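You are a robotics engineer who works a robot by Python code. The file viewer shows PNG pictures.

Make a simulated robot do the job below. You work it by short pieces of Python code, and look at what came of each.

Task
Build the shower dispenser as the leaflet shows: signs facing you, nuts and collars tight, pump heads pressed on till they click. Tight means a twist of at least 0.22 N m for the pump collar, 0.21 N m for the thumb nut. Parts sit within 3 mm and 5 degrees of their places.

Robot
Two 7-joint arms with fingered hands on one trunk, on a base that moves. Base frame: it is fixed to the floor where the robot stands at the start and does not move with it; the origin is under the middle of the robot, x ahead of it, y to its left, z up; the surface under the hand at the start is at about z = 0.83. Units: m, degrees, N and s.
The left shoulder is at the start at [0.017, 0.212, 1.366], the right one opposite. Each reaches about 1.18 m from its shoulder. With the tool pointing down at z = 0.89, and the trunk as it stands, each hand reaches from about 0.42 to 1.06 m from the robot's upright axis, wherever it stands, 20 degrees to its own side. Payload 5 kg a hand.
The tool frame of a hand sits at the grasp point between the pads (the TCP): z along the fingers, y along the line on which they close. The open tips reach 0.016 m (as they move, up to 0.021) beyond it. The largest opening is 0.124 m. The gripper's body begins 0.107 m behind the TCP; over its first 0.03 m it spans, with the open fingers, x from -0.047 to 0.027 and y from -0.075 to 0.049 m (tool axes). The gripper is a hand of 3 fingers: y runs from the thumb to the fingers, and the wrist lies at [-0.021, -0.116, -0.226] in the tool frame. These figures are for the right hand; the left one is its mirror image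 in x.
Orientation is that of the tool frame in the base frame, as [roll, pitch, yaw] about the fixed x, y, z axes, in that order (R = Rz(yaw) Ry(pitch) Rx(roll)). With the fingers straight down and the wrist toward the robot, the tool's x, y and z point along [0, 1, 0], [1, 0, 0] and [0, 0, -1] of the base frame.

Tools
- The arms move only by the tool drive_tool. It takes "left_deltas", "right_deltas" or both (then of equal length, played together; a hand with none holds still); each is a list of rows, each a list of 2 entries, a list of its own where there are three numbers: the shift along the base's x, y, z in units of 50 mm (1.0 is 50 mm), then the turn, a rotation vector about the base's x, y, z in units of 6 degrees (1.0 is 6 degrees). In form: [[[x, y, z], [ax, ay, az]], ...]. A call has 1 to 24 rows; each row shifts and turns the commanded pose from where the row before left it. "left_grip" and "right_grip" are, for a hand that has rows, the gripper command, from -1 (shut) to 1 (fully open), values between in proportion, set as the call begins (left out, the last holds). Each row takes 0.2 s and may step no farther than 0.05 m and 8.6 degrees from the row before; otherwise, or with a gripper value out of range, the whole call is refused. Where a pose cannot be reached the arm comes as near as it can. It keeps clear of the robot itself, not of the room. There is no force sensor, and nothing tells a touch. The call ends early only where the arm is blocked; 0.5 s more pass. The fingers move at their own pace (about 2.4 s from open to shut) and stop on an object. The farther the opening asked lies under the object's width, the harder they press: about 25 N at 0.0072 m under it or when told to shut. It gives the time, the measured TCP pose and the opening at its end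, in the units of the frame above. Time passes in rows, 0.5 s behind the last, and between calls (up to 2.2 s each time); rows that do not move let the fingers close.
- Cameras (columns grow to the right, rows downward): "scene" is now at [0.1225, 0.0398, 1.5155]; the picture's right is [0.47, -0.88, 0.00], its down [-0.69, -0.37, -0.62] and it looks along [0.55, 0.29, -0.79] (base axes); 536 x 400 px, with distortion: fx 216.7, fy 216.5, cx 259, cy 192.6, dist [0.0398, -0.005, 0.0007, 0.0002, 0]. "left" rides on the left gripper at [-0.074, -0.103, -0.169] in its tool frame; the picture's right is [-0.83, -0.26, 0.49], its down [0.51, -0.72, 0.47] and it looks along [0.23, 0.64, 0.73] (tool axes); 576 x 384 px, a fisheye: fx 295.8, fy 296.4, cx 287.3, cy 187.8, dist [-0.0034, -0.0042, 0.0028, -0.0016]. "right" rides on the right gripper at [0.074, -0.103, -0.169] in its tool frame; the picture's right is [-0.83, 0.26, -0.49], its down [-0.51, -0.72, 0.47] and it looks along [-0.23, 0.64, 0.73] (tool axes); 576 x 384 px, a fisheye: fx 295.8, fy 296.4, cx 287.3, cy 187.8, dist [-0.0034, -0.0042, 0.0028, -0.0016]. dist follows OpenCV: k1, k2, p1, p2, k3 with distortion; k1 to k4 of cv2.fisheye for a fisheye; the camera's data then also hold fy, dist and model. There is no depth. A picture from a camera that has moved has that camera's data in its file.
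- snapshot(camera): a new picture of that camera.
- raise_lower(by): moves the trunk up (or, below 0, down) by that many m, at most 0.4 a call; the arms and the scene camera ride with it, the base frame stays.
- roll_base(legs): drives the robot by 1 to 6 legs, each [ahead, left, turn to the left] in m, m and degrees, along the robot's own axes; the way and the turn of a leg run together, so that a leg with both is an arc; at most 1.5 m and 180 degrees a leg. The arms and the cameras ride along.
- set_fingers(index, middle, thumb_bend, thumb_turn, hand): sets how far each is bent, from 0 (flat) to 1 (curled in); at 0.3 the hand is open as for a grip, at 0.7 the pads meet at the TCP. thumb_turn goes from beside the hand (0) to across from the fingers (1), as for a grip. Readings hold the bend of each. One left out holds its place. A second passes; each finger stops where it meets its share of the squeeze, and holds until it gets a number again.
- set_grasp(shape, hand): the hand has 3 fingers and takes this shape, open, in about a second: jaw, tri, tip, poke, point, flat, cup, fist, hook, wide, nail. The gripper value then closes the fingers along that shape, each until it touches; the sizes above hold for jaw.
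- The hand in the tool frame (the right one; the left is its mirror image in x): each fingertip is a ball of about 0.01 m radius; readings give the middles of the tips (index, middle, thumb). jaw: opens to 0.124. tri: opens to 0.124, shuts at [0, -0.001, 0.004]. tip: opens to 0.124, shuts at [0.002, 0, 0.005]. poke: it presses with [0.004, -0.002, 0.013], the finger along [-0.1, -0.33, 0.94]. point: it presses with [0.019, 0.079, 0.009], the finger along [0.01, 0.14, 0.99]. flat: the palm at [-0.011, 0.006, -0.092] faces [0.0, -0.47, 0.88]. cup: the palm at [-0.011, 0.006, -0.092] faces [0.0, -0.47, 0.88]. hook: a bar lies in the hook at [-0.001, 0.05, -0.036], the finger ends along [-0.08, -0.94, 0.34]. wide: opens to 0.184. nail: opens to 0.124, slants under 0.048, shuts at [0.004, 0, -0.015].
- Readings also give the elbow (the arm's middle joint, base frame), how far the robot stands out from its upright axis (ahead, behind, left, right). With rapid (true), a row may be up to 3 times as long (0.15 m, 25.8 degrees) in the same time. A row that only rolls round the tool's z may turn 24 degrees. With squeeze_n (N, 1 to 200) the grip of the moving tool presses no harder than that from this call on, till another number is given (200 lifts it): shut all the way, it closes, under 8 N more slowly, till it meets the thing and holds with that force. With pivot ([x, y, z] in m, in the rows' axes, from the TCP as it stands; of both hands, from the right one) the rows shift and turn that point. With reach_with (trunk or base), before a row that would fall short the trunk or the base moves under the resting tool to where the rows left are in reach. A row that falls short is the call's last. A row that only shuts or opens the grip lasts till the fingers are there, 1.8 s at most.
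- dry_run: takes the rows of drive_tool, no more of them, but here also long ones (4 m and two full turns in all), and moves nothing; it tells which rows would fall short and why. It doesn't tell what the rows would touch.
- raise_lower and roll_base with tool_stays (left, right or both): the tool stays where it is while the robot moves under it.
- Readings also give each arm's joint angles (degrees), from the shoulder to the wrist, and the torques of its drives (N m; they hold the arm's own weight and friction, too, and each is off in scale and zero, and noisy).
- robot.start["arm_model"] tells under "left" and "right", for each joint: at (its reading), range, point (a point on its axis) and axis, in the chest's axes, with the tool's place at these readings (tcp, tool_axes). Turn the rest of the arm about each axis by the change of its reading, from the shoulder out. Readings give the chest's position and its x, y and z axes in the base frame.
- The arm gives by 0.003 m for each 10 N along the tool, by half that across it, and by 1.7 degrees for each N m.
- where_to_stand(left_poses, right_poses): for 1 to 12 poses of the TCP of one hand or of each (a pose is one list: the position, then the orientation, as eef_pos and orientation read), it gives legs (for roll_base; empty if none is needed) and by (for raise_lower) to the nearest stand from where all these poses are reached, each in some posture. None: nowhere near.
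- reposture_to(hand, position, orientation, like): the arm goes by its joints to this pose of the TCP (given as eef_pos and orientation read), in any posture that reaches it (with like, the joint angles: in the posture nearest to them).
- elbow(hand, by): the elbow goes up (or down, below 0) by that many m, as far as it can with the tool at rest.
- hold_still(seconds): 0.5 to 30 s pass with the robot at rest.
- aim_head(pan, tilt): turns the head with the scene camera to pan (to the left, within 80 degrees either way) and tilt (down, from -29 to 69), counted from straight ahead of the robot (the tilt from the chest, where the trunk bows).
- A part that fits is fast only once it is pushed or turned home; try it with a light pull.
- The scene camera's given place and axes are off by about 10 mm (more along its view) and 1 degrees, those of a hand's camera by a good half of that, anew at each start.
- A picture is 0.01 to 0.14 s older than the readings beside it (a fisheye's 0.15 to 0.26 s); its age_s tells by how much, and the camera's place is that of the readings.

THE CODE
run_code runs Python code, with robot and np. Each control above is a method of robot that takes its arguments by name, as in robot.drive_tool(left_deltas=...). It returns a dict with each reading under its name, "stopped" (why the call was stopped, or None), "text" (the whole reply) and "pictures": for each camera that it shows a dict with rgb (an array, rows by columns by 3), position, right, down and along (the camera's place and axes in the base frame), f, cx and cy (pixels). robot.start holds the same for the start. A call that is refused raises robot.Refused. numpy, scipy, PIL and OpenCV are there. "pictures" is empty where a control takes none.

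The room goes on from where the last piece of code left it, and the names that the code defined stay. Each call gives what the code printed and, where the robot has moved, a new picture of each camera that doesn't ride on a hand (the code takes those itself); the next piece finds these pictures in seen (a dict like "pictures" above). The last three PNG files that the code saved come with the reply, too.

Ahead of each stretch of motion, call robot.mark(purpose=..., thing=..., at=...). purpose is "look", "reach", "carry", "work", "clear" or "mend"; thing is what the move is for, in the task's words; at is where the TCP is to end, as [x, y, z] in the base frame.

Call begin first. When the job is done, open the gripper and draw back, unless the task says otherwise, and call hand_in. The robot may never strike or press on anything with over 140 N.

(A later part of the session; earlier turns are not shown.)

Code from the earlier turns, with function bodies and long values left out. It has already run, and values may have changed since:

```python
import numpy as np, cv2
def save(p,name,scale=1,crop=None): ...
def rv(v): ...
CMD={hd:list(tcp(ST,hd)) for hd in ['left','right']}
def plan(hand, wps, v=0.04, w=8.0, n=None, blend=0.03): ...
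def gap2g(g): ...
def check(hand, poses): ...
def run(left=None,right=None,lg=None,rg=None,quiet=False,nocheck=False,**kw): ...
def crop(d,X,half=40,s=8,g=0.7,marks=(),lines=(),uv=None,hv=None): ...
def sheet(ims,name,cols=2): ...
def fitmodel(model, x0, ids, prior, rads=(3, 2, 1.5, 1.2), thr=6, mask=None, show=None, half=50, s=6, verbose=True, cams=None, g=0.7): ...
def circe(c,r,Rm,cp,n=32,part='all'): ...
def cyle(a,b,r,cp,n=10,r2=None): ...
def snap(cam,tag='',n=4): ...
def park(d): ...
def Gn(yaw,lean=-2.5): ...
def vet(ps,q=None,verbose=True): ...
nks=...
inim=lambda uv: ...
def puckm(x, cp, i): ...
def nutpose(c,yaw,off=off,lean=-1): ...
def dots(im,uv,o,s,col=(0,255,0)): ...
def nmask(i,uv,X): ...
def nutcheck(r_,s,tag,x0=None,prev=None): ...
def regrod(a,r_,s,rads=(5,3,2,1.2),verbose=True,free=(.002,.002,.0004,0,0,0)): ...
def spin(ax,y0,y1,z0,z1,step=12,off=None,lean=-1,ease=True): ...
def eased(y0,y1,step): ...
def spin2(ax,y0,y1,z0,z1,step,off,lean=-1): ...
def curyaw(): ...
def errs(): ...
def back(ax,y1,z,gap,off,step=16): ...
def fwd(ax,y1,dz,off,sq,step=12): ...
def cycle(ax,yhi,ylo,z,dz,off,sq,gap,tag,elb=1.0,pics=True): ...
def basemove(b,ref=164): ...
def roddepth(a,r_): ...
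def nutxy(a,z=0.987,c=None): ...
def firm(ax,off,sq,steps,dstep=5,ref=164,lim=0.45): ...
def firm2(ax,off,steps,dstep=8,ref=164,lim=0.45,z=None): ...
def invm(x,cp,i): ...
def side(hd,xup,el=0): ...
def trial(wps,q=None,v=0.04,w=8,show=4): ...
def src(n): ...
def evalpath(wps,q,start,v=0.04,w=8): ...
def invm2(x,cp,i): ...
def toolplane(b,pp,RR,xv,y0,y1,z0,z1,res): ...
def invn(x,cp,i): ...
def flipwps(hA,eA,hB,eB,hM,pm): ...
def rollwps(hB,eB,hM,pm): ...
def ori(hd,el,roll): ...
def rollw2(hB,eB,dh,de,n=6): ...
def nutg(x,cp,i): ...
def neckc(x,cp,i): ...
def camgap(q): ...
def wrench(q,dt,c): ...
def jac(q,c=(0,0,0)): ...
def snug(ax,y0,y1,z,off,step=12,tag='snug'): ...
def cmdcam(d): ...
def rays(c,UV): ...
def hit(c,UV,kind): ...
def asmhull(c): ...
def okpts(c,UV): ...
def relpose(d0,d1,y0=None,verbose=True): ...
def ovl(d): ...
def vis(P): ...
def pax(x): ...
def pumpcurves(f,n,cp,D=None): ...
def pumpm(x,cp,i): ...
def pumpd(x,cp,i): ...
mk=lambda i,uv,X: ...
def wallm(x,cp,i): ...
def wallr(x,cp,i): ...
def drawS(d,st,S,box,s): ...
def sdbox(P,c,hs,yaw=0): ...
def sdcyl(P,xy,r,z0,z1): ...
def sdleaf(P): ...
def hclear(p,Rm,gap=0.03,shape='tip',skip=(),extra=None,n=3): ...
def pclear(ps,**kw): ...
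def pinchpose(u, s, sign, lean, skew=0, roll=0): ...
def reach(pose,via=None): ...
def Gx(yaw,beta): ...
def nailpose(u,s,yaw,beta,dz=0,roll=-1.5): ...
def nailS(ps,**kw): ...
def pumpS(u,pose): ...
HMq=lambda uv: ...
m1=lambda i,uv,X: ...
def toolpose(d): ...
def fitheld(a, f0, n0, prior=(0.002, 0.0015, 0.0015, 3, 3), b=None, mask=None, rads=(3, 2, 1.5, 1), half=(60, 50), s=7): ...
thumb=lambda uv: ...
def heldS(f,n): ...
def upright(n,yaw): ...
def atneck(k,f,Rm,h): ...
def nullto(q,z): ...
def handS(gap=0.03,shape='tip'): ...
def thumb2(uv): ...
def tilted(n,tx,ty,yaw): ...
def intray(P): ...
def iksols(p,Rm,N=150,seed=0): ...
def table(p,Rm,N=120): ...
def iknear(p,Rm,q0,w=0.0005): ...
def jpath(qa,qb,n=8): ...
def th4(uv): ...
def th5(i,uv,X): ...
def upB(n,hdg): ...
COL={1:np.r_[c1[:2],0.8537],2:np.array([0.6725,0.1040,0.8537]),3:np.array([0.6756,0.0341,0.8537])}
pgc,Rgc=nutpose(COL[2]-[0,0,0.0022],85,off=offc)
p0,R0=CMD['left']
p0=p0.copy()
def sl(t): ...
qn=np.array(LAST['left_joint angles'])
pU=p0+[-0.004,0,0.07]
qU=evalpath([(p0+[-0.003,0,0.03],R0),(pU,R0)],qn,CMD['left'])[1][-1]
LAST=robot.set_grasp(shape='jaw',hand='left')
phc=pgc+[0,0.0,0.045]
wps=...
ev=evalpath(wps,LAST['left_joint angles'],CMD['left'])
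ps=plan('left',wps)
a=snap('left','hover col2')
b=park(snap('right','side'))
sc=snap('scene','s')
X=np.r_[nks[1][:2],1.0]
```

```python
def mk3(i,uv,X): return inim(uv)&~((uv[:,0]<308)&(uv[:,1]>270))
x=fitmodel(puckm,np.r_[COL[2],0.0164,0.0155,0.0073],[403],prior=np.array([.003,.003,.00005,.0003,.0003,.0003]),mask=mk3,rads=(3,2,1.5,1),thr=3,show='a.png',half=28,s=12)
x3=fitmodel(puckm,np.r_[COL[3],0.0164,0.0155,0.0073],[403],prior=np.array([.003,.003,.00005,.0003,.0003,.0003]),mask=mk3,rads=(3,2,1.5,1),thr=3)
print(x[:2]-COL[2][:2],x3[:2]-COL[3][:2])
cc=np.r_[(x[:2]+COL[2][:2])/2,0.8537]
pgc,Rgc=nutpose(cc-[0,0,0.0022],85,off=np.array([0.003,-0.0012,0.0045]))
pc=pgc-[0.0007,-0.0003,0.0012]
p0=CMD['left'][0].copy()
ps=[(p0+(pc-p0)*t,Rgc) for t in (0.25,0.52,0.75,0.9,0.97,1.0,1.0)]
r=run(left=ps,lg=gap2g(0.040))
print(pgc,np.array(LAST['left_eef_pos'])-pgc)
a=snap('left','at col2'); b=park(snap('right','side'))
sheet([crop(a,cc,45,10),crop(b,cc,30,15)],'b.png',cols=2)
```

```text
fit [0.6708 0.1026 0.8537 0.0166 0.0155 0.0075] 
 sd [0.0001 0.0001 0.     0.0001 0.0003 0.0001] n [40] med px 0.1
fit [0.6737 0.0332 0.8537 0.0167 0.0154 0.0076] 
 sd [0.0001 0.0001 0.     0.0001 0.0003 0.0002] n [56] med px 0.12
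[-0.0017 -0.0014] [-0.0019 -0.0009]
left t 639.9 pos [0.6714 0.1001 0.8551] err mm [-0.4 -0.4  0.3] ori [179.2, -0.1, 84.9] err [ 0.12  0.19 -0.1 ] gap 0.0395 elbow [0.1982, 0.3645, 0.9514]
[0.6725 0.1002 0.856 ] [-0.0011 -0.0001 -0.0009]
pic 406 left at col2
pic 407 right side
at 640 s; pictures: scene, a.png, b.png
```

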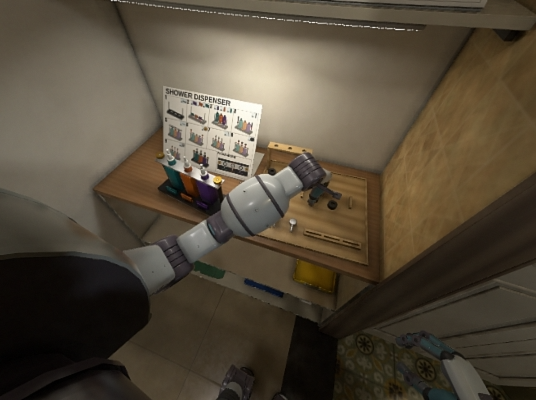

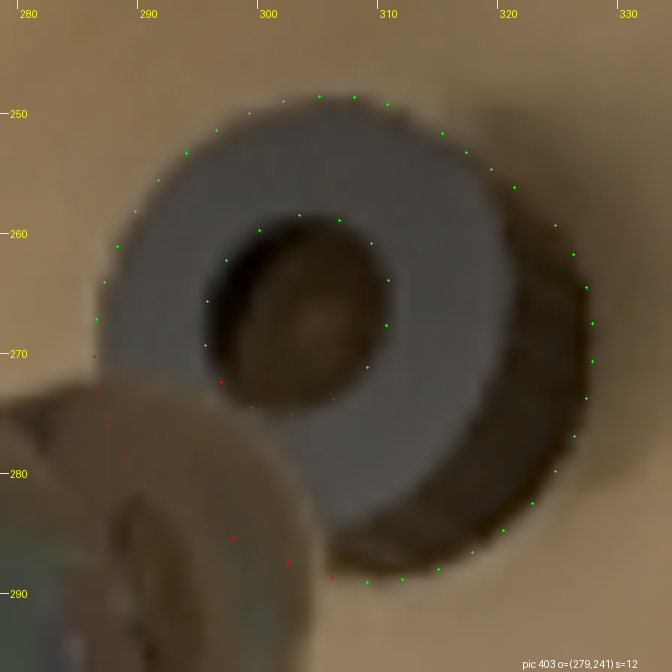

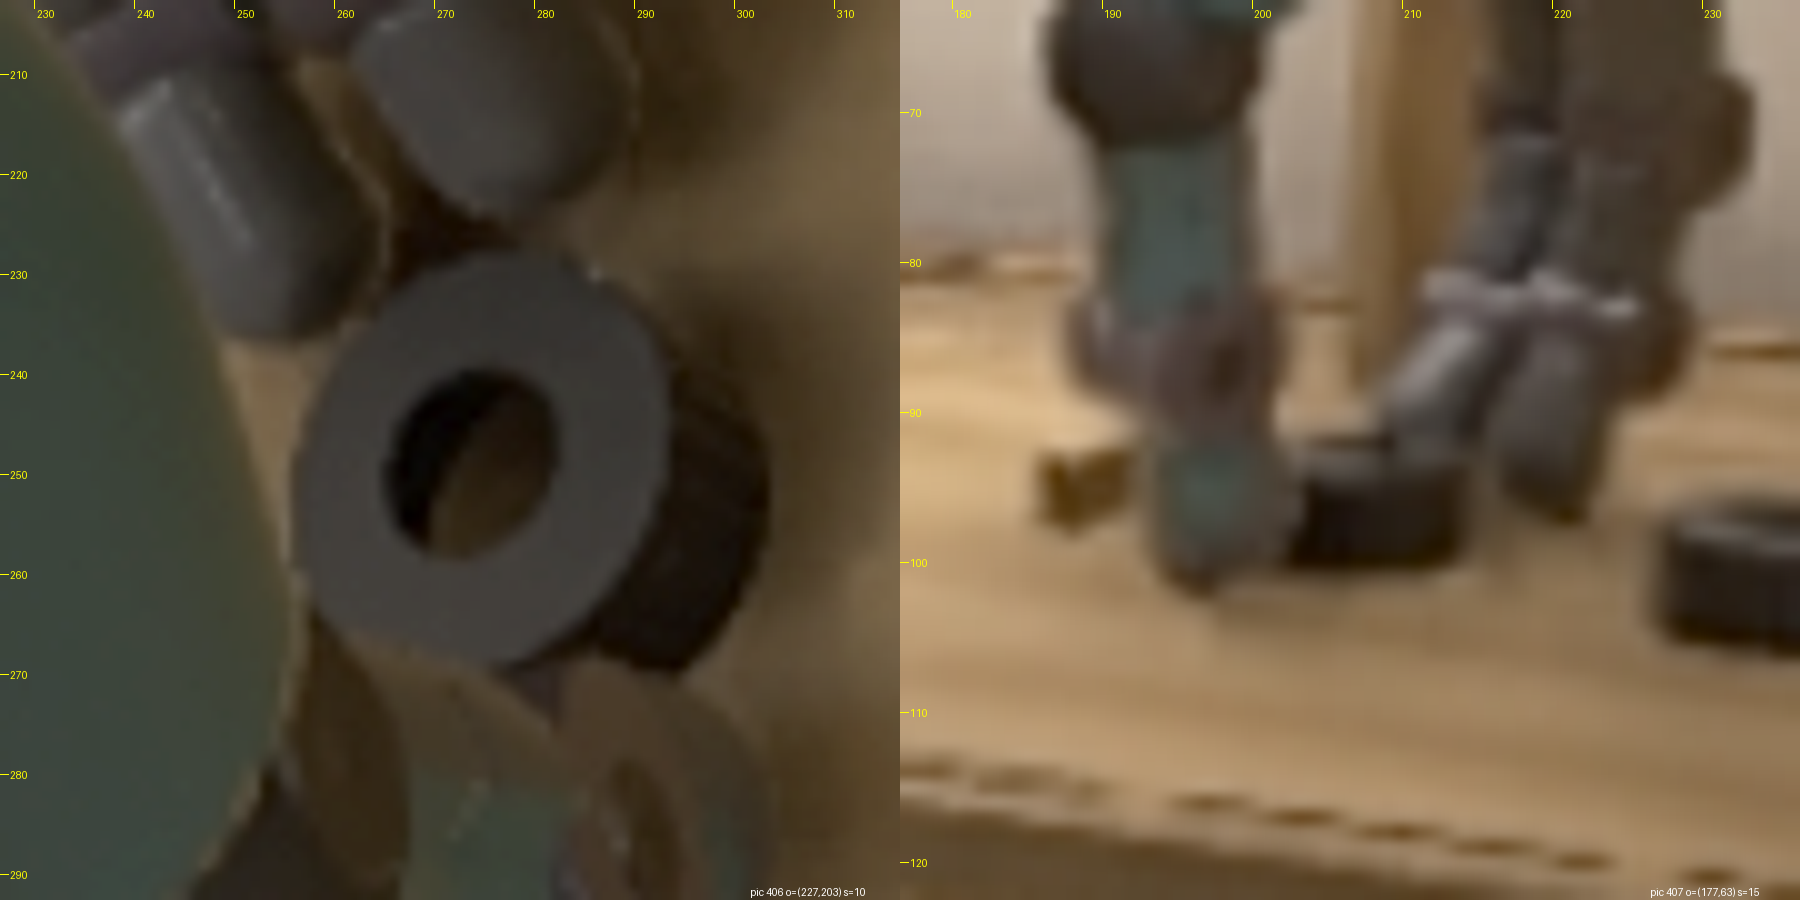

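```python
pc2=pc+[0.0003,0,-0.0015]
r=run(left=[(pc2,Rgc)]*4,lg=gap2g(0.0262),squeeze_n=9)
print(LAST['left_fingertips'],LAST['left_finger_gap'])
a0=snap('left','grip col2')
robot.mark(purpose='carry',thing='pump collar',at=[0.481,0.589,1.0])
ps=[(pc2+np.array(d),Rgc) for d in [(0,0,0.006),(0,0,0.017),(-0.001,0.002,0.034),(-0.003,0.006,0.05),(-0.003,0.006,0.05)]]
r=run(left=ps)
print(LAST['left_fingertips'],LAST['left_finger_gap'])
a=snap('left','lift col2'); b=park(snap('right','side'))
X=CMD['left'][0]
sheet([crop(a0,cc,45,10),crop(a,X+[0,0.003,0],45,10),crop(b,X,30,15)],'b.png',cols=2)
```

```text
left t 640.9 pos [0.6722 0.1021 0.8531] err mm [ 0.1  1.6 -0.2] ori [179.4, 0.1, 84.8] err [-0.06  0.41 -0.2 ] gap 0.0294 elbow [0.2014, 0.3613, 0.9501]
[[-0.0088, 0.0224, 0.0049], [0.016, 0.0225, 0.0036], [-0.0004, -0.0234, 0.0027]] 0.0294
pic 408 left grip col2
left t 642.3 pos [0.668  0.1075 0.9018] err mm [-1.1  1.  -1.5] ori [179.1, 0.0, 84.9] err [ 0.01  0.1  -0.1 ] gap 0.0288 elbow [0.2133, 0.3682, 0.9593]
[[-0.008, 0.0215, 0.0045], [0.0147, 0.0219, 0.0046], [0.0001, -0.025, 0.0024]] 0.0288
pic 409 left lift col2
pic 410 right side
at 642 s; pictures: scene, b.png
```

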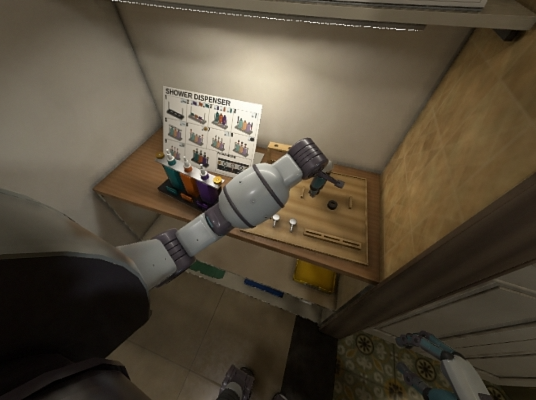

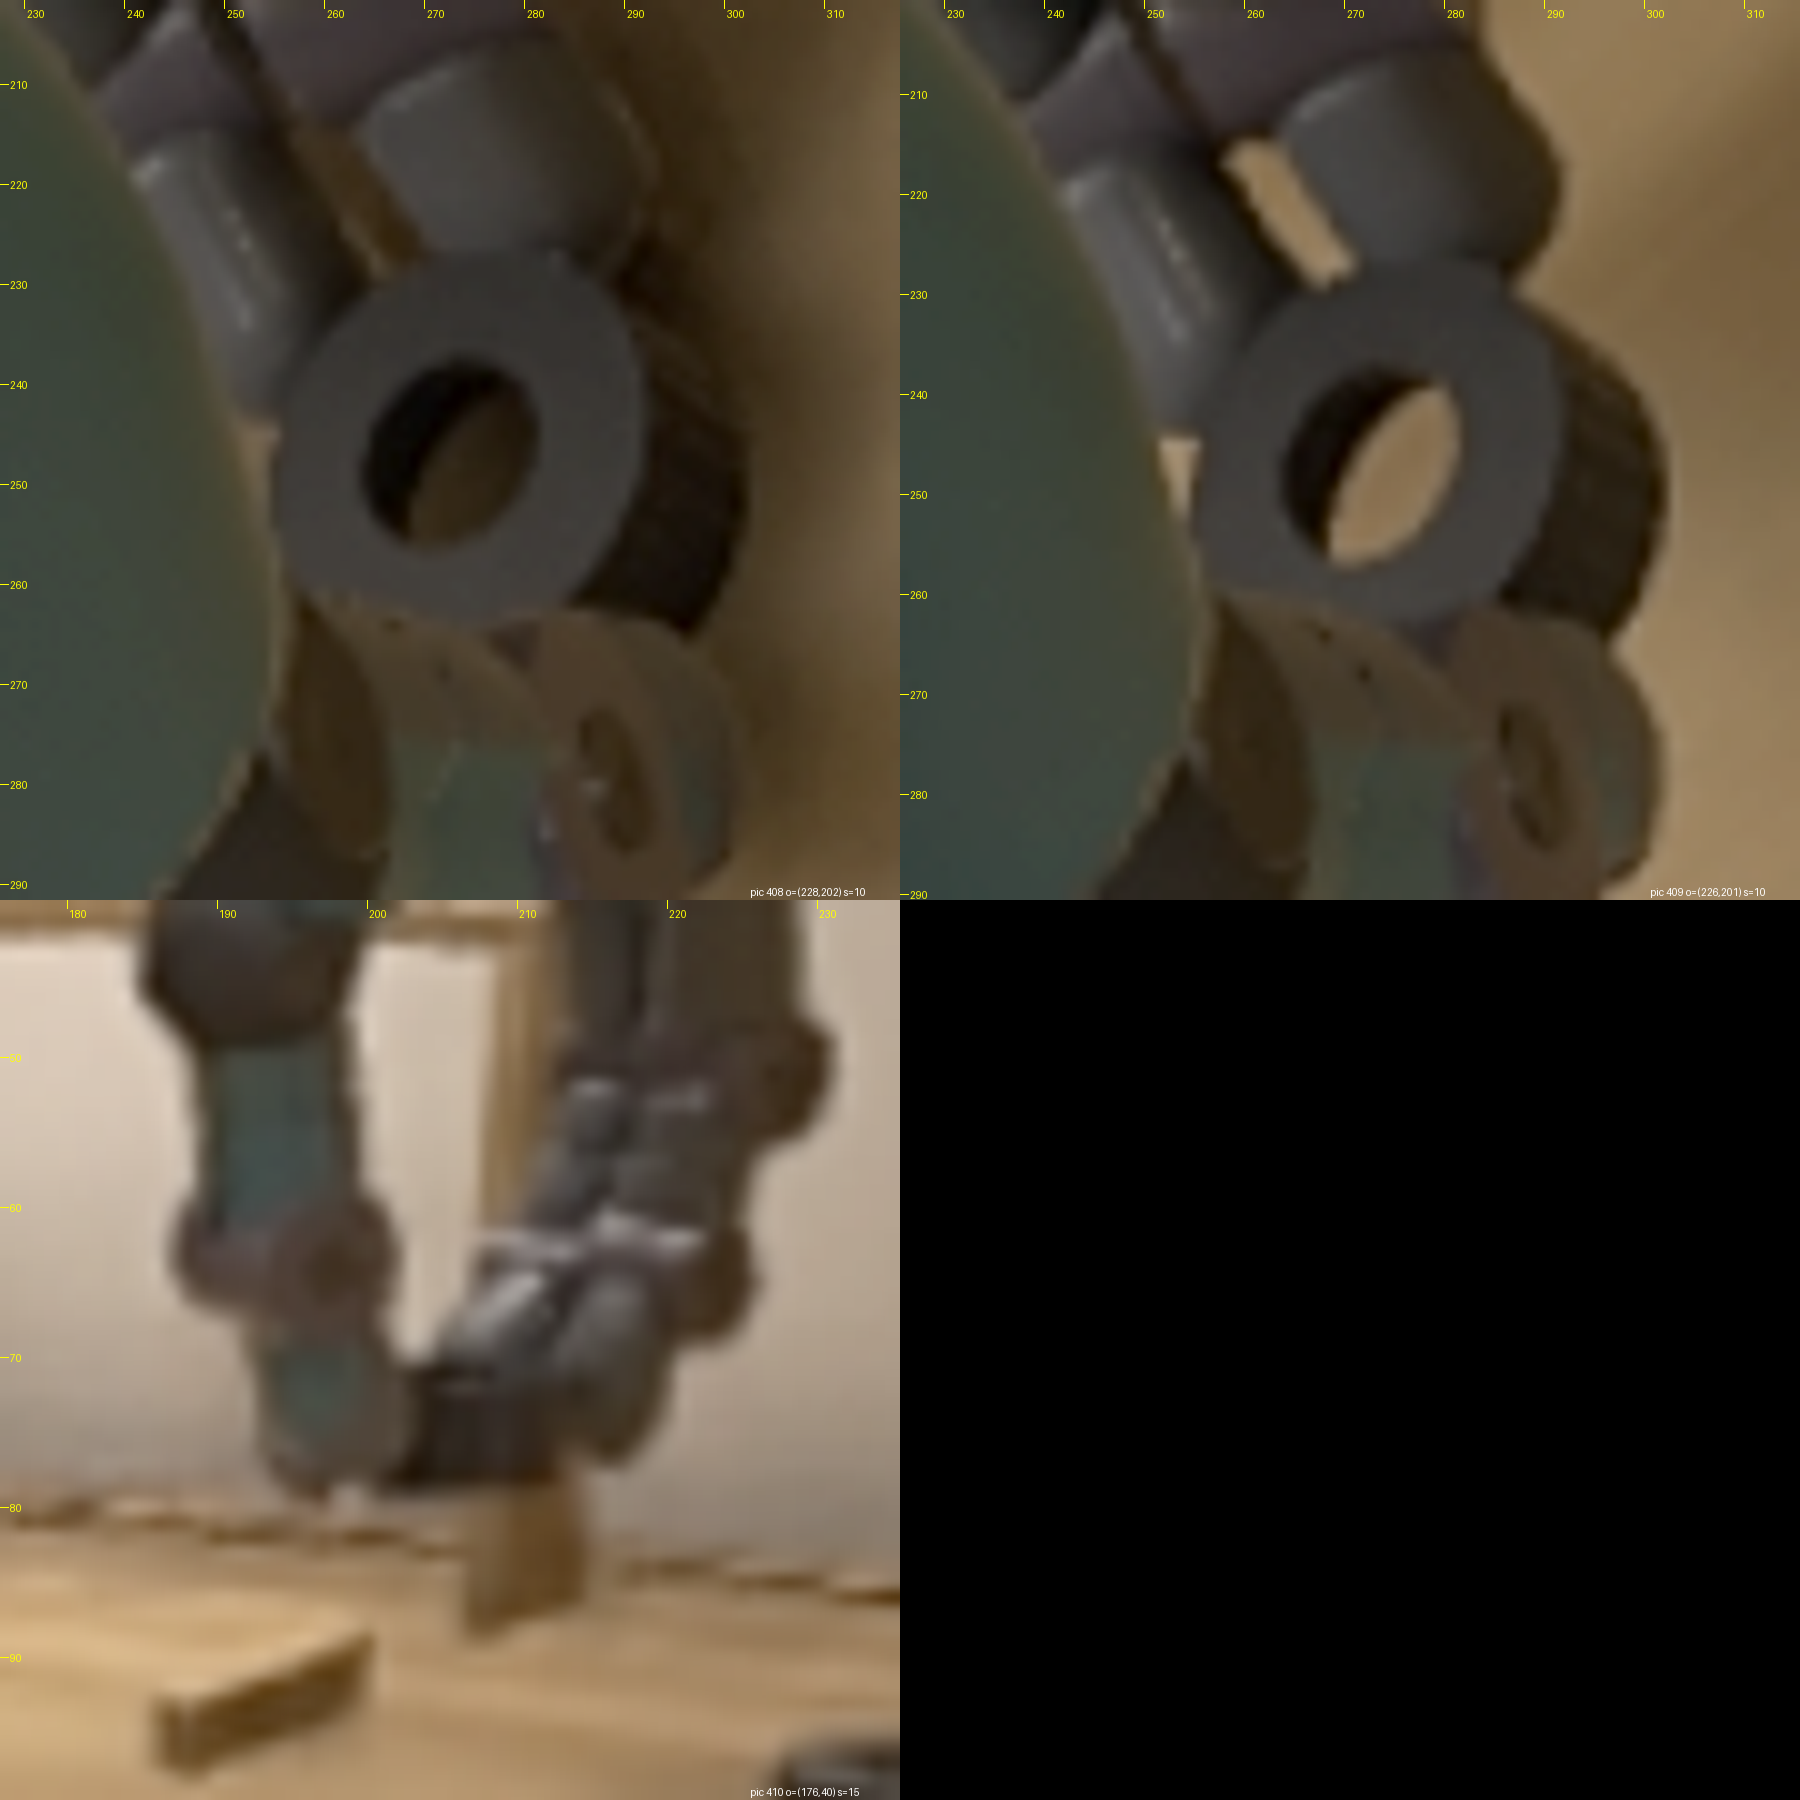

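```python
def fitcol(a,i,c0=(0.003,-0.001,-0.0006),pr=(.003,.003,.0002,3,3),show='a.png',extra=None):
    tp,Rt=toolpose(a)
    def m(x,cp,i_):
        Rc=Rt@rv([x[3],x[4],0]); c=tp+Rt@x[:3]; up=-Rc[:,2]
        Rz=np.stack([Rc[:,0],-Rc[:,1],up],1)
        out=[circe(c,0.0075,Rz,cp,n=24),circe(c,0.0166,Rz,cp,n=48),circe(c-0.0155*up,0.0166,Rz,cp,n=48,part='near')]
        out+=cyle(c,c-0.0155*up,0.0166,cp,n=5)
        return out
    def mk_(i_,uv,X):
        ok=inim(uv)&~(uv[:,1]>259+np.clip((uv[:,0]-258)*0.12,0,3))&(uv[:,0]>257)
        return ok if extra is None else ok&extra(uv)
    return fitmodel(m,np.r_[c0,0,0],[i],prior=np.array(pr),mask=mk_,rads=(3,2,1.5,1),thr=2.5,show=show,half=32,s=12)
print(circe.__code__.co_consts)
try:
    xc=fitcol(a,409)
except Exception as ex:
    import traceback; traceback.print_exc()
```

```text
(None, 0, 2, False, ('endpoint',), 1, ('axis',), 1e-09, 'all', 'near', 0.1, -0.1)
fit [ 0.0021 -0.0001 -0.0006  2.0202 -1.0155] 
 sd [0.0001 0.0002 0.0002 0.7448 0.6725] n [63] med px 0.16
at 642 s; pictures: a.png
```

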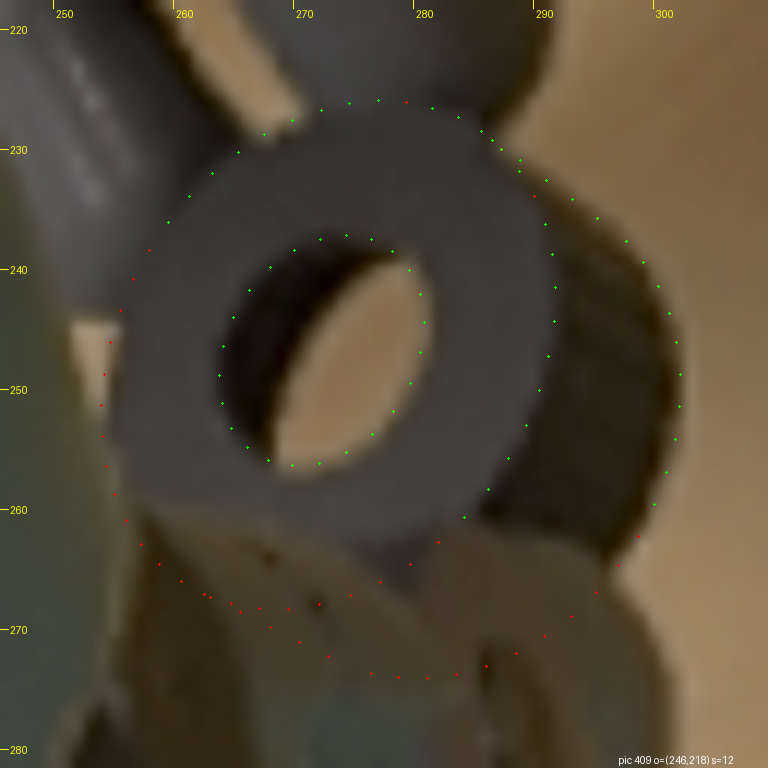

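```python
offh=np.array([0.0025,-0.0002,-0.0006])
ax0=np.array([0.4815,0.5891])
ph,Rh=nutpose(np.r_[ax0,1.052],125,off=offh)
wps=[(np.array([0.63,0.20,1.02]),Gn(98,-1)),(np.array([0.54,0.43,1.085]),Gn(115,-1)),(ph+[0.006,-0.012,0.025],Rh),(ph,Rh)]
ps=plan('left',wps)
ex=np.array([[0.0025,0,0.007,0.018]])
print(pclear(ps,gap=0.03,shape='jaw',extra=ex))
ev=evalpath(wps,LAST['left_joint angles'],CMD['left']); print(ev[0],ev[1][-1].round())
if vet(ps):
    r=run(left=ps+[ps[-1]])
    print(LAST['left_joint angles'],LAST['left_fingertips'])
    a=snap('left','col hover teal'); b=park(snap('right','side')); sc=snap('scene','s')
    X=np.r_[ax0,1.02]; mk2=[np.r_[ax0,z] for z in (0.99,1.008,1.026)]
    sheet([crop(a,X,60,8,marks=mk2),crop(b,X,24,20,marks=mk2),crop(sc,X,24,20,marks=mk2)],'a.png',cols=2)
```

```text
[(-0.0016, 'pumpL', 21, 16), (0.0325, 'pumpM', 21, 13), (0.0335, 'col2', 21, 0), (0.0389, 'neck0', 21, 16)]
{'marg': np.float64(8.0), 'q6': np.float64(86.0), 'elb': (np.float64(0.96), np.float64(1.01)), 'err': np.float64(0.0), 'cl': array([0.09, 0.13, 0.22, 0.08]), 'trav': np.float64(190.0), 'n': 16} [  6.  39.  30. 125.  27. -98.  29.]
rows 17 clear asm/shelf/wall/table [0.095 0.133 0.218 0.082] err 0.0 margin [ 72.  44. 117.  13. 136.   8. 136.] end [  6.  39.  30. 125.  27. -98.  28.] [0.02 0.53 1.  ]
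left t 646.3 pos [0.4835 0.5863 1.052 ] err mm [ 0.4 -0.9  0.6] ori [179.0, -0.2, 124.7] err [ 0.16  0.11 -0.3 ] gap 0.024 elbow [0.0199, 0.5299, 1.0064]
[5.8, 39.7, 29.9, 125.0, 27.7, -98.2, 28.7] [[-0.0089, 0.0226, 0.0053], [0.0142, 0.0228, 0.0047], [0.0, -0.0264, 0.0042]]
pic 411 left col hover teal
pic 412 right side
pic 413 scene s
at 646 s; pictures: scene, a.png
```

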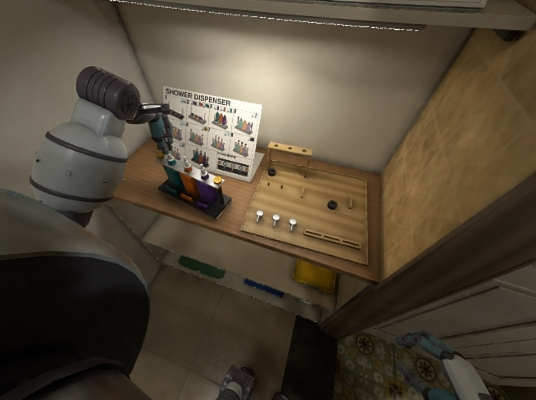

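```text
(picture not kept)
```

```python
def fitflange(i,xy,z=0.9902,show='b.png',mask=None):
    def m(x,cp,i_):
        return [circe(np.r_[x[:2],x[2]],x[3],np.eye(3),cp,n=48)]
    return fitmodel(m,np.r_[xy,z,0.0118],[i],prior=np.array([.003,.003,.0001,.0004]),mask=mask or (lambda i_,uv,X:uv[:,0]>304),rads=(2.5,1.5,1),thr=3,show=show,half=25,s=14)
xf=fitflange(411,ax0+[-0.001,0])
xc=fitcol(a,411,c0=(0.0015,-0.001,-0.0003))
tp,Rt=toolpose(a); print('collar top',tp+Rt@xc[:3],'flange',xf, 'axis',(Rt@rv([xc[3],xc[4],0]))[:,2])
```

```text
fit [0.4808 0.5888 0.9902 0.0122] 
 sd [0.0001 0.0003 0.0001 0.0002] n [28] med px 0.16
fit [ 0.0015 -0.0016 -0.0003 -0.2897  1.1583] 
 sd [0.0001 0.0002 0.0002 0.905  0.6817] n [59] med px 0.13
collar top [0.481  0.586  1.0521] flange [0.4808 0.5888 0.9902 0.0122] axis [ 0.0044  0.0314 -0.9994]
at 646 s; pictures: b.png, a.png
```

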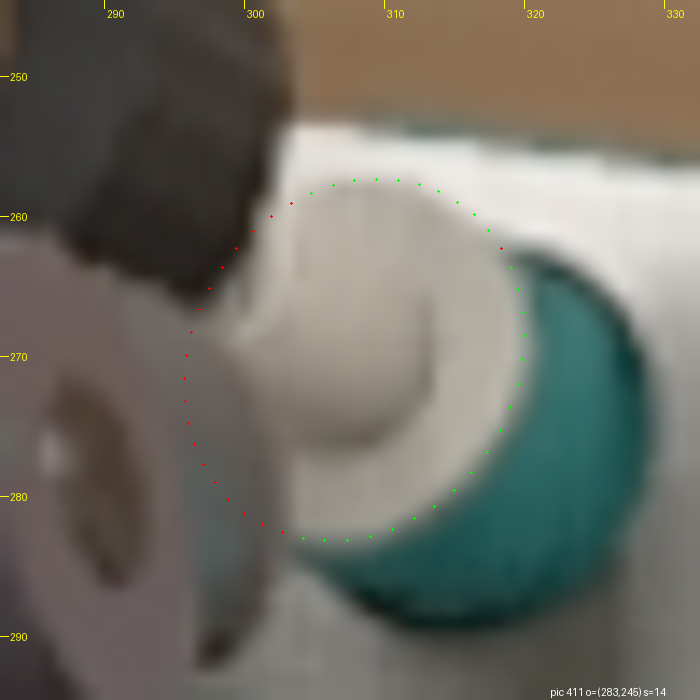

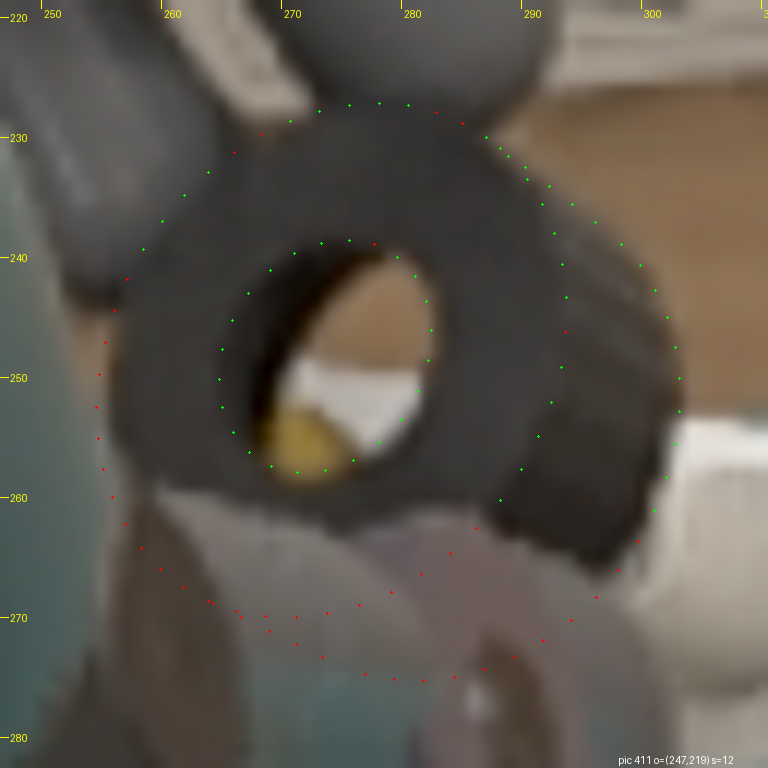

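```python
p0,Rh=CMD['left']; p0=p0.copy()
d=np.array([0.0,0.0022,0])
ps=[(p0+d+[0,0,-dz],Rh) for dz in (0.004,0.012,0.021,0.028,0.032,0.032)]
r=run(left=ps)
print(LAST['left_fingertips'])
a=snap('left','col on stem'); b=park(snap('right','side'))
X=np.r_[ax0,1.02]; mk2=[np.r_[0.4808,0.5888,z] for z in (0.99,1.008,1.019,1.028)]
sheet([crop(a,X,36,13,marks=mk2,g=0.55),crop(b,X,24,20,marks=mk2)],'b.png',cols=2)
```

```text
left t 647.8 pos [0.4827 0.5889 1.0183] err mm [-0.4 -0.5 -1.1] ori [179.1, -0.2, 124.7] err [ 0.11  0.2  -0.3 ] gap 0.024 elbow [0.0043, 0.5178, 0.9987]
[[-0.0089, 0.0226, 0.0053], [0.0158, 0.0215, 0.0048], [0.0, -0.0264, 0.0042]]
pic 414 left col on stem
pic 415 right side
at 648 s; pictures: scene, b.png
```

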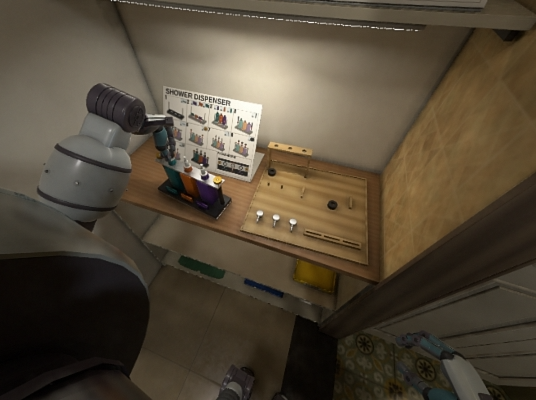

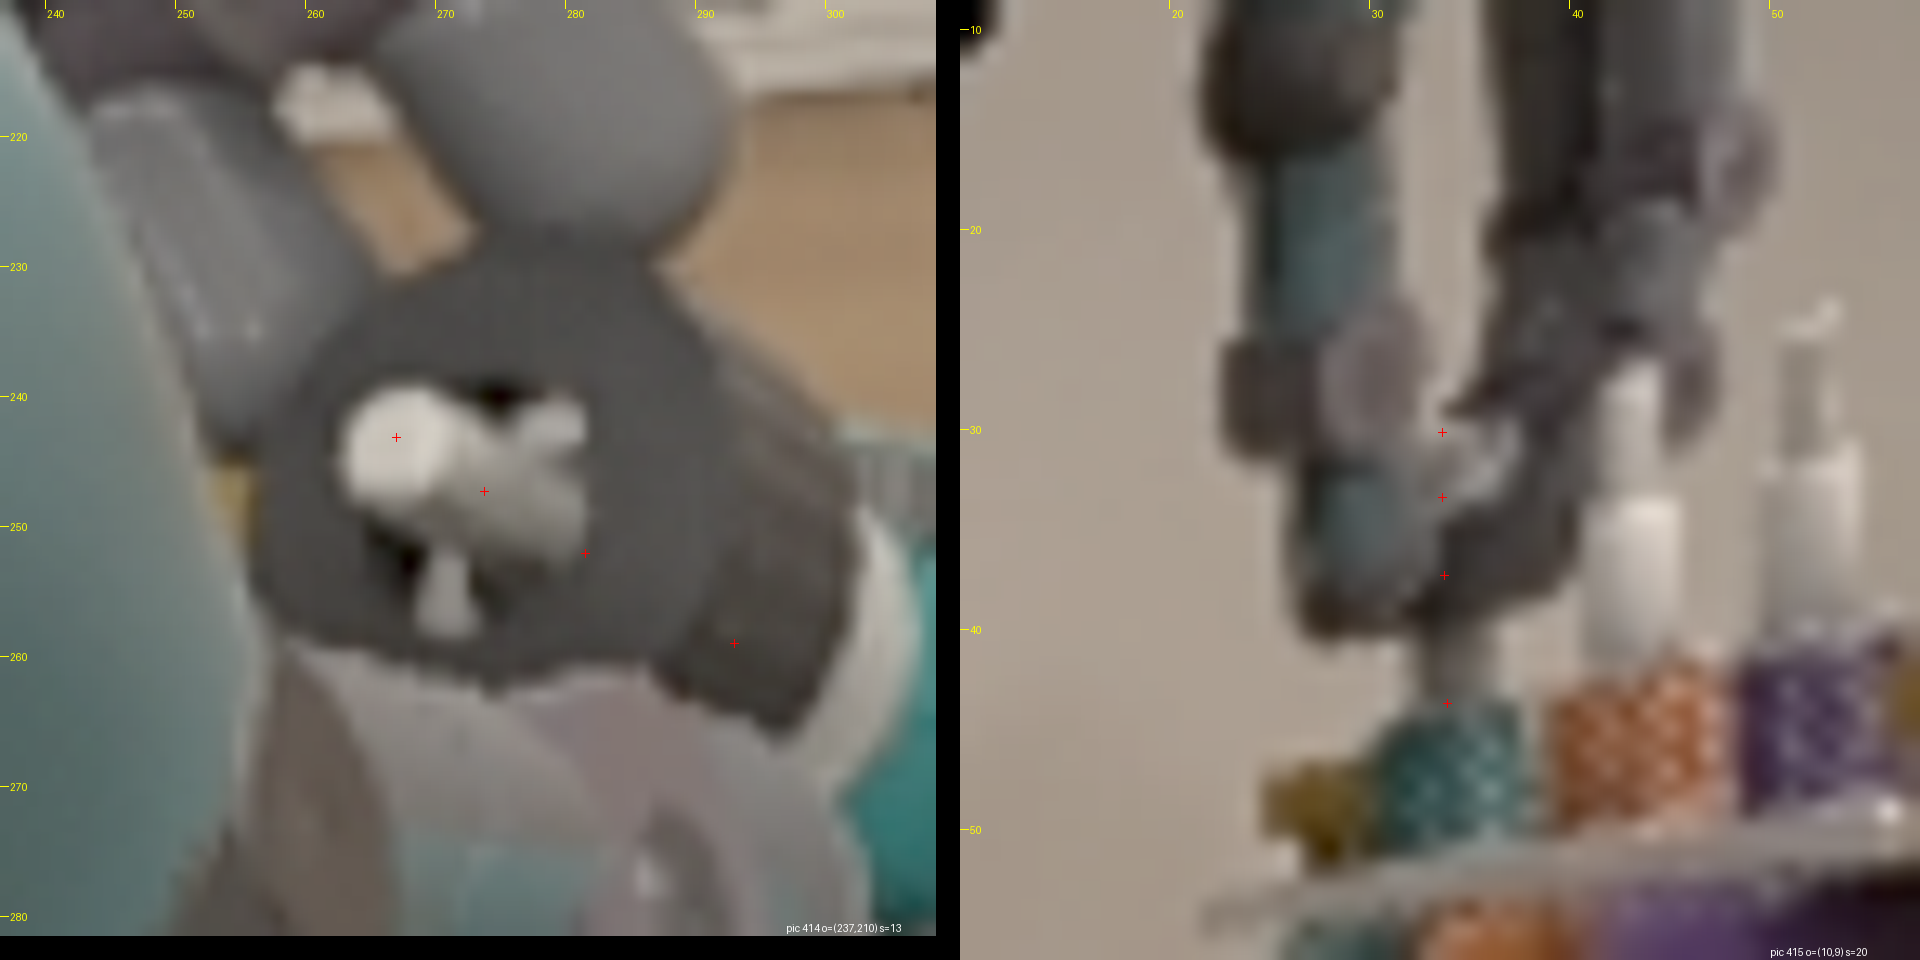

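```python
p0=CMD['left'][0].copy()
ps=[(p0+[0,0,-dz],Rh) for dz in (0.003,0.006,0.009,0.011,0.011)]
r=run(left=ps)
print(LAST['left_fingertips'])
a=snap('left','col past shoulder'); b=park(snap('right','side'))
X=np.r_[ax0,1.008]; mk2=[np.r_[0.4808,0.5888,z] for z in (0.99,1.008,1.019,1.028)]
sheet([crop(a,X,36,13,marks=mk2,g=0.55),crop(b,X,24,20,marks=mk2)],'b.png',cols=2)
```

```text
left t 649.3 pos [0.4839 0.5892 1.0087] err mm [ 0.8 -0.2  0.3] ori [179.1, -0.2, 124.7] err [ 0.11  0.2  -0.3 ] gap 0.024 elbow [-0.0013, 0.5134, 0.995]
[[-0.0089, 0.0226, 0.0053], [0.0158, 0.0215, 0.0048], [0.0, -0.0264, 0.0042]]
pic 416 left col past shoulder
pic 417 right side
at 649 s; pictures: scene, b.png
```

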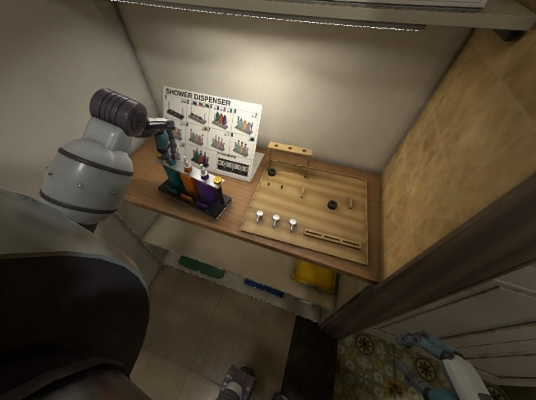

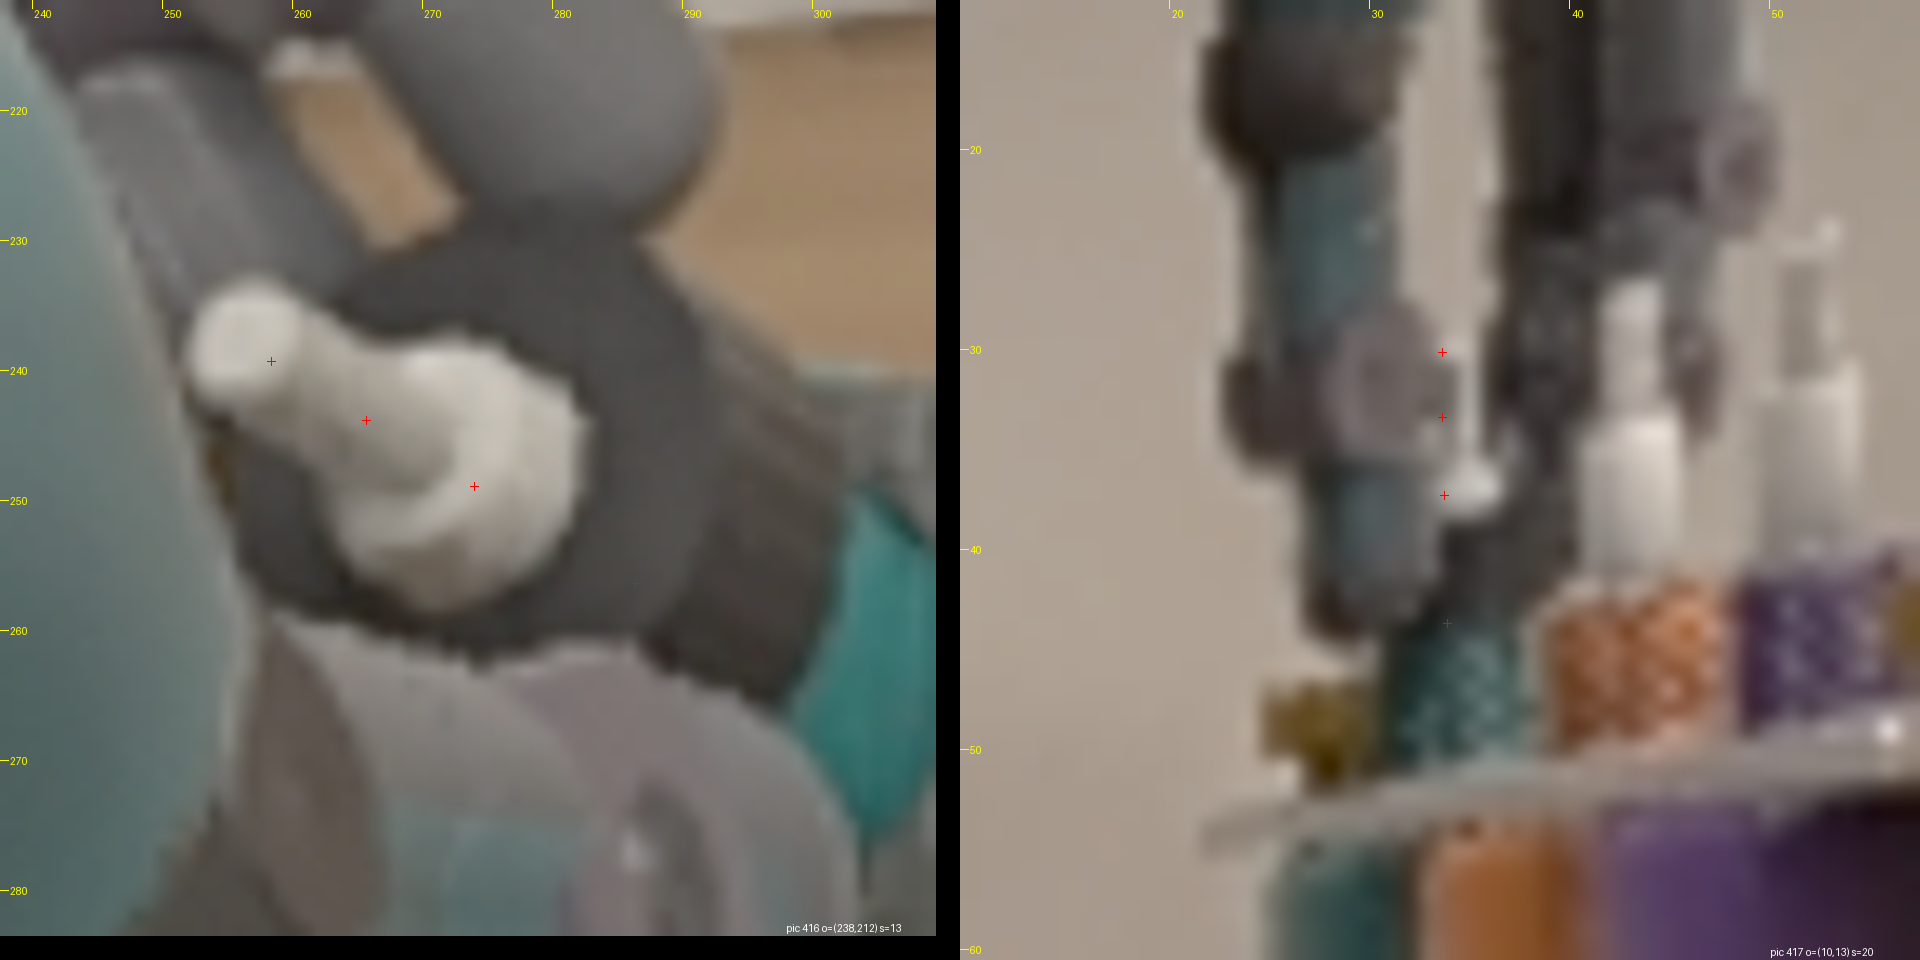

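```python
offk=np.array([0.002,-0.0013,0.0]); axk=np.array([0.4813,0.5896])
def cpose(ax,z,yaw,lean=-1): return nutpose(np.r_[ax,z],yaw,off=offk,lean=lean)
print(cpose(axk,1.008,125)[0],CMD['left'][0])
robot.mark(purpose='work',thing='pump collar',at=[0.481,0.589,0.995])
ps=[cpose(axk,z,y) for z,y in ((1.0055,124),(1.003,122),(1.001,119),(0.9995,115),(0.9995,115))]
r=run(left=ps)
print(LAST['left_fingertips'])
a=snap('left','col on neck'); b=park(snap('right','side'))
X=np.r_[ax0,1.003]; mk2=[np.r_[0.4808,0.5888,z] for z in (0.99,1.008,1.019,1.028)]
sheet([crop(a,X,36,13,marks=mk2,g=0.55),crop(b,X,24,20,marks=mk2)],'b.png',cols=2)
```

```text
[0.4835 0.5887 1.008 ] [0.4831 0.5894 1.0084]
left t 650.4 pos [0.4837 0.5877 0.9997] err mm [ 0.4 -0.6  0.2] ori [179.1, -0.2, 115.0] err [0.14 0.18 0.  ] gap 0.0262 elbow [-0.0148, 0.5228, 0.9997]
[[-0.0089, 0.0226, 0.0053], [0.0158, 0.0215, 0.0048], [0.0, -0.0264, 0.0042]]
pic 418 left col on neck
pic 419 right side
at 650 s; pictures: scene, b.png
```

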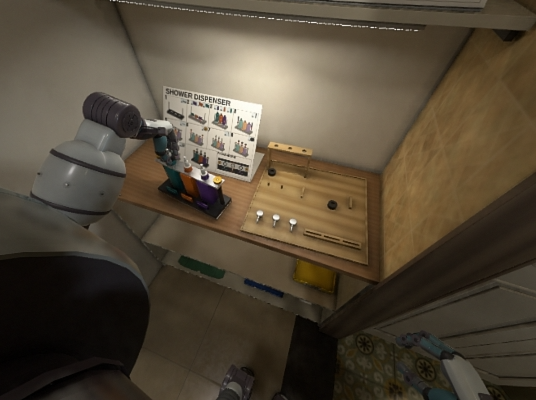

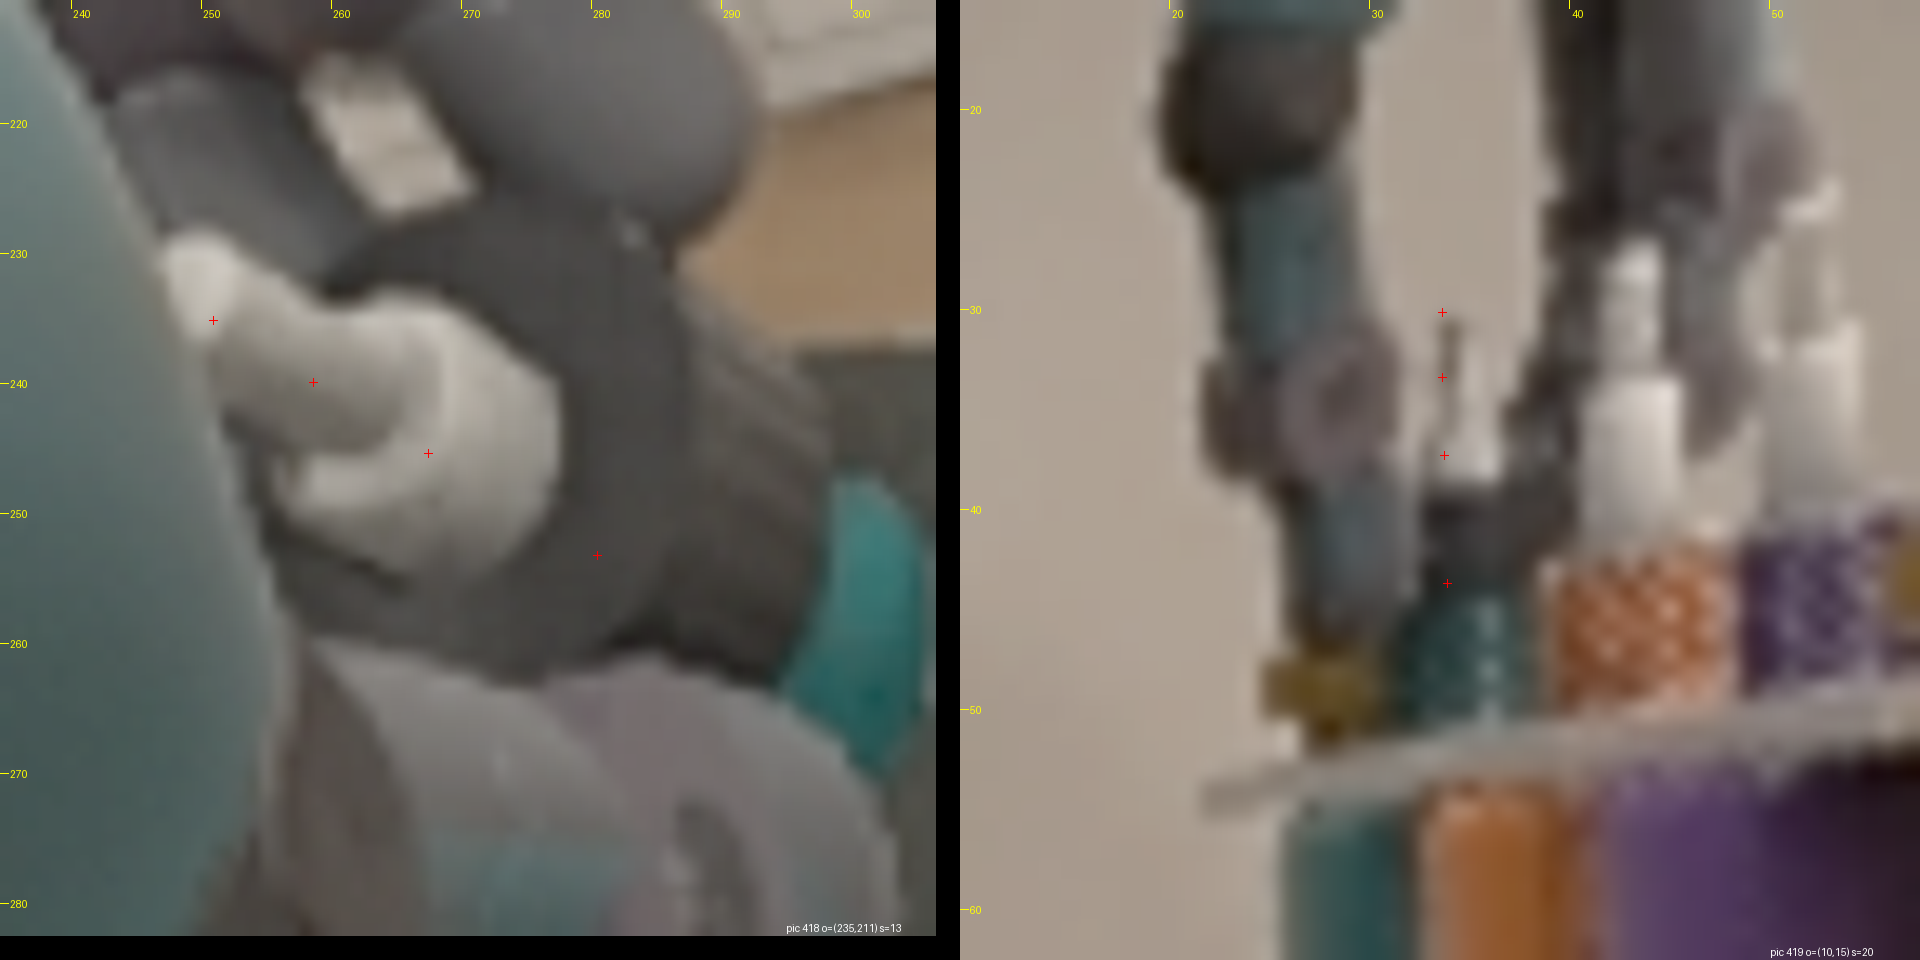

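```python
ps=[cpose(axk,0.9995,115)]*2+spin2(axk,115,25,0.9995,0.9985,12,offk)
ev=evalpath([cpose(axk,0.9995,y) for y in (100,85,70,55,40,25)],LAST['left_joint angles'],CMD['left']); print(ev[0],ev[1][-1].round(),camgap(ev[1][-1]))
r=run(left=ps+[ps[-1]],lg=gap2g(0.0225),squeeze_n=10)
print(LAST['left_fingertips'],LAST['left_joint angles'])
a=snap('left','stroke1'); b=park(snap('right','side')); sc=snap('scene','s')
X=np.r_[ax0,1.003]; mk2=[np.r_[0.4808,0.5888,z] for z in (0.99,1.008,1.019,1.028)]
sheet([crop(a,X,36,13,marks=mk2,g=0.55),crop(b,X,24,20,marks=mk2),crop(sc,X,24,20,marks=mk2)],'b.png',cols=2)
```

```text
{'marg': np.float64(20.0), 'q6': np.float64(81.0), 'elb': (np.float64(1.0), np.float64(1.1)), 'err': np.float64(0.0), 'cl': array([0.14, 0.13, 0.14, 0.23]), 'trav': np.float64(227.0), 'n': 13} [  7.  55.  23.  96.  92. -95. -66.] (0.046, -0.102)
left t 653.2 pos [0.4807 0.5878 1.    ] err mm [0.7 0.2 1.5] ori [179.1, -0.3, 25.1] err [ 0.22 -0.23  0.1 ] gap 0.0262 elbow [0.0286, 0.6163, 1.1061]
[[-0.0097, 0.0207, 0.0054], [0.0159, 0.0206, 0.005], [-0.0001, -0.0249, 0.0021]] [5.8, 55.8, 23.2, 96.1, 92.1, -93.9, -66.0]
pic 420 left stroke1
pic 421 right side
pic 422 scene s
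at 653 s; pictures: scene, b.png
```

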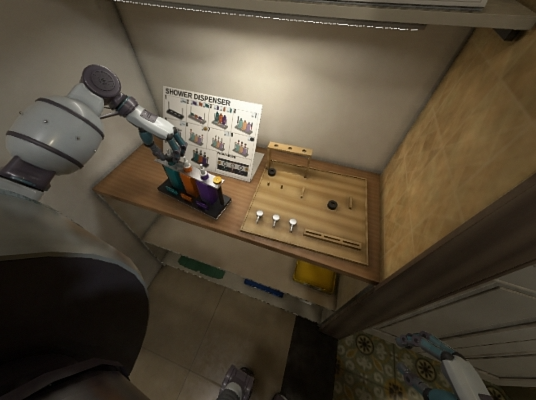

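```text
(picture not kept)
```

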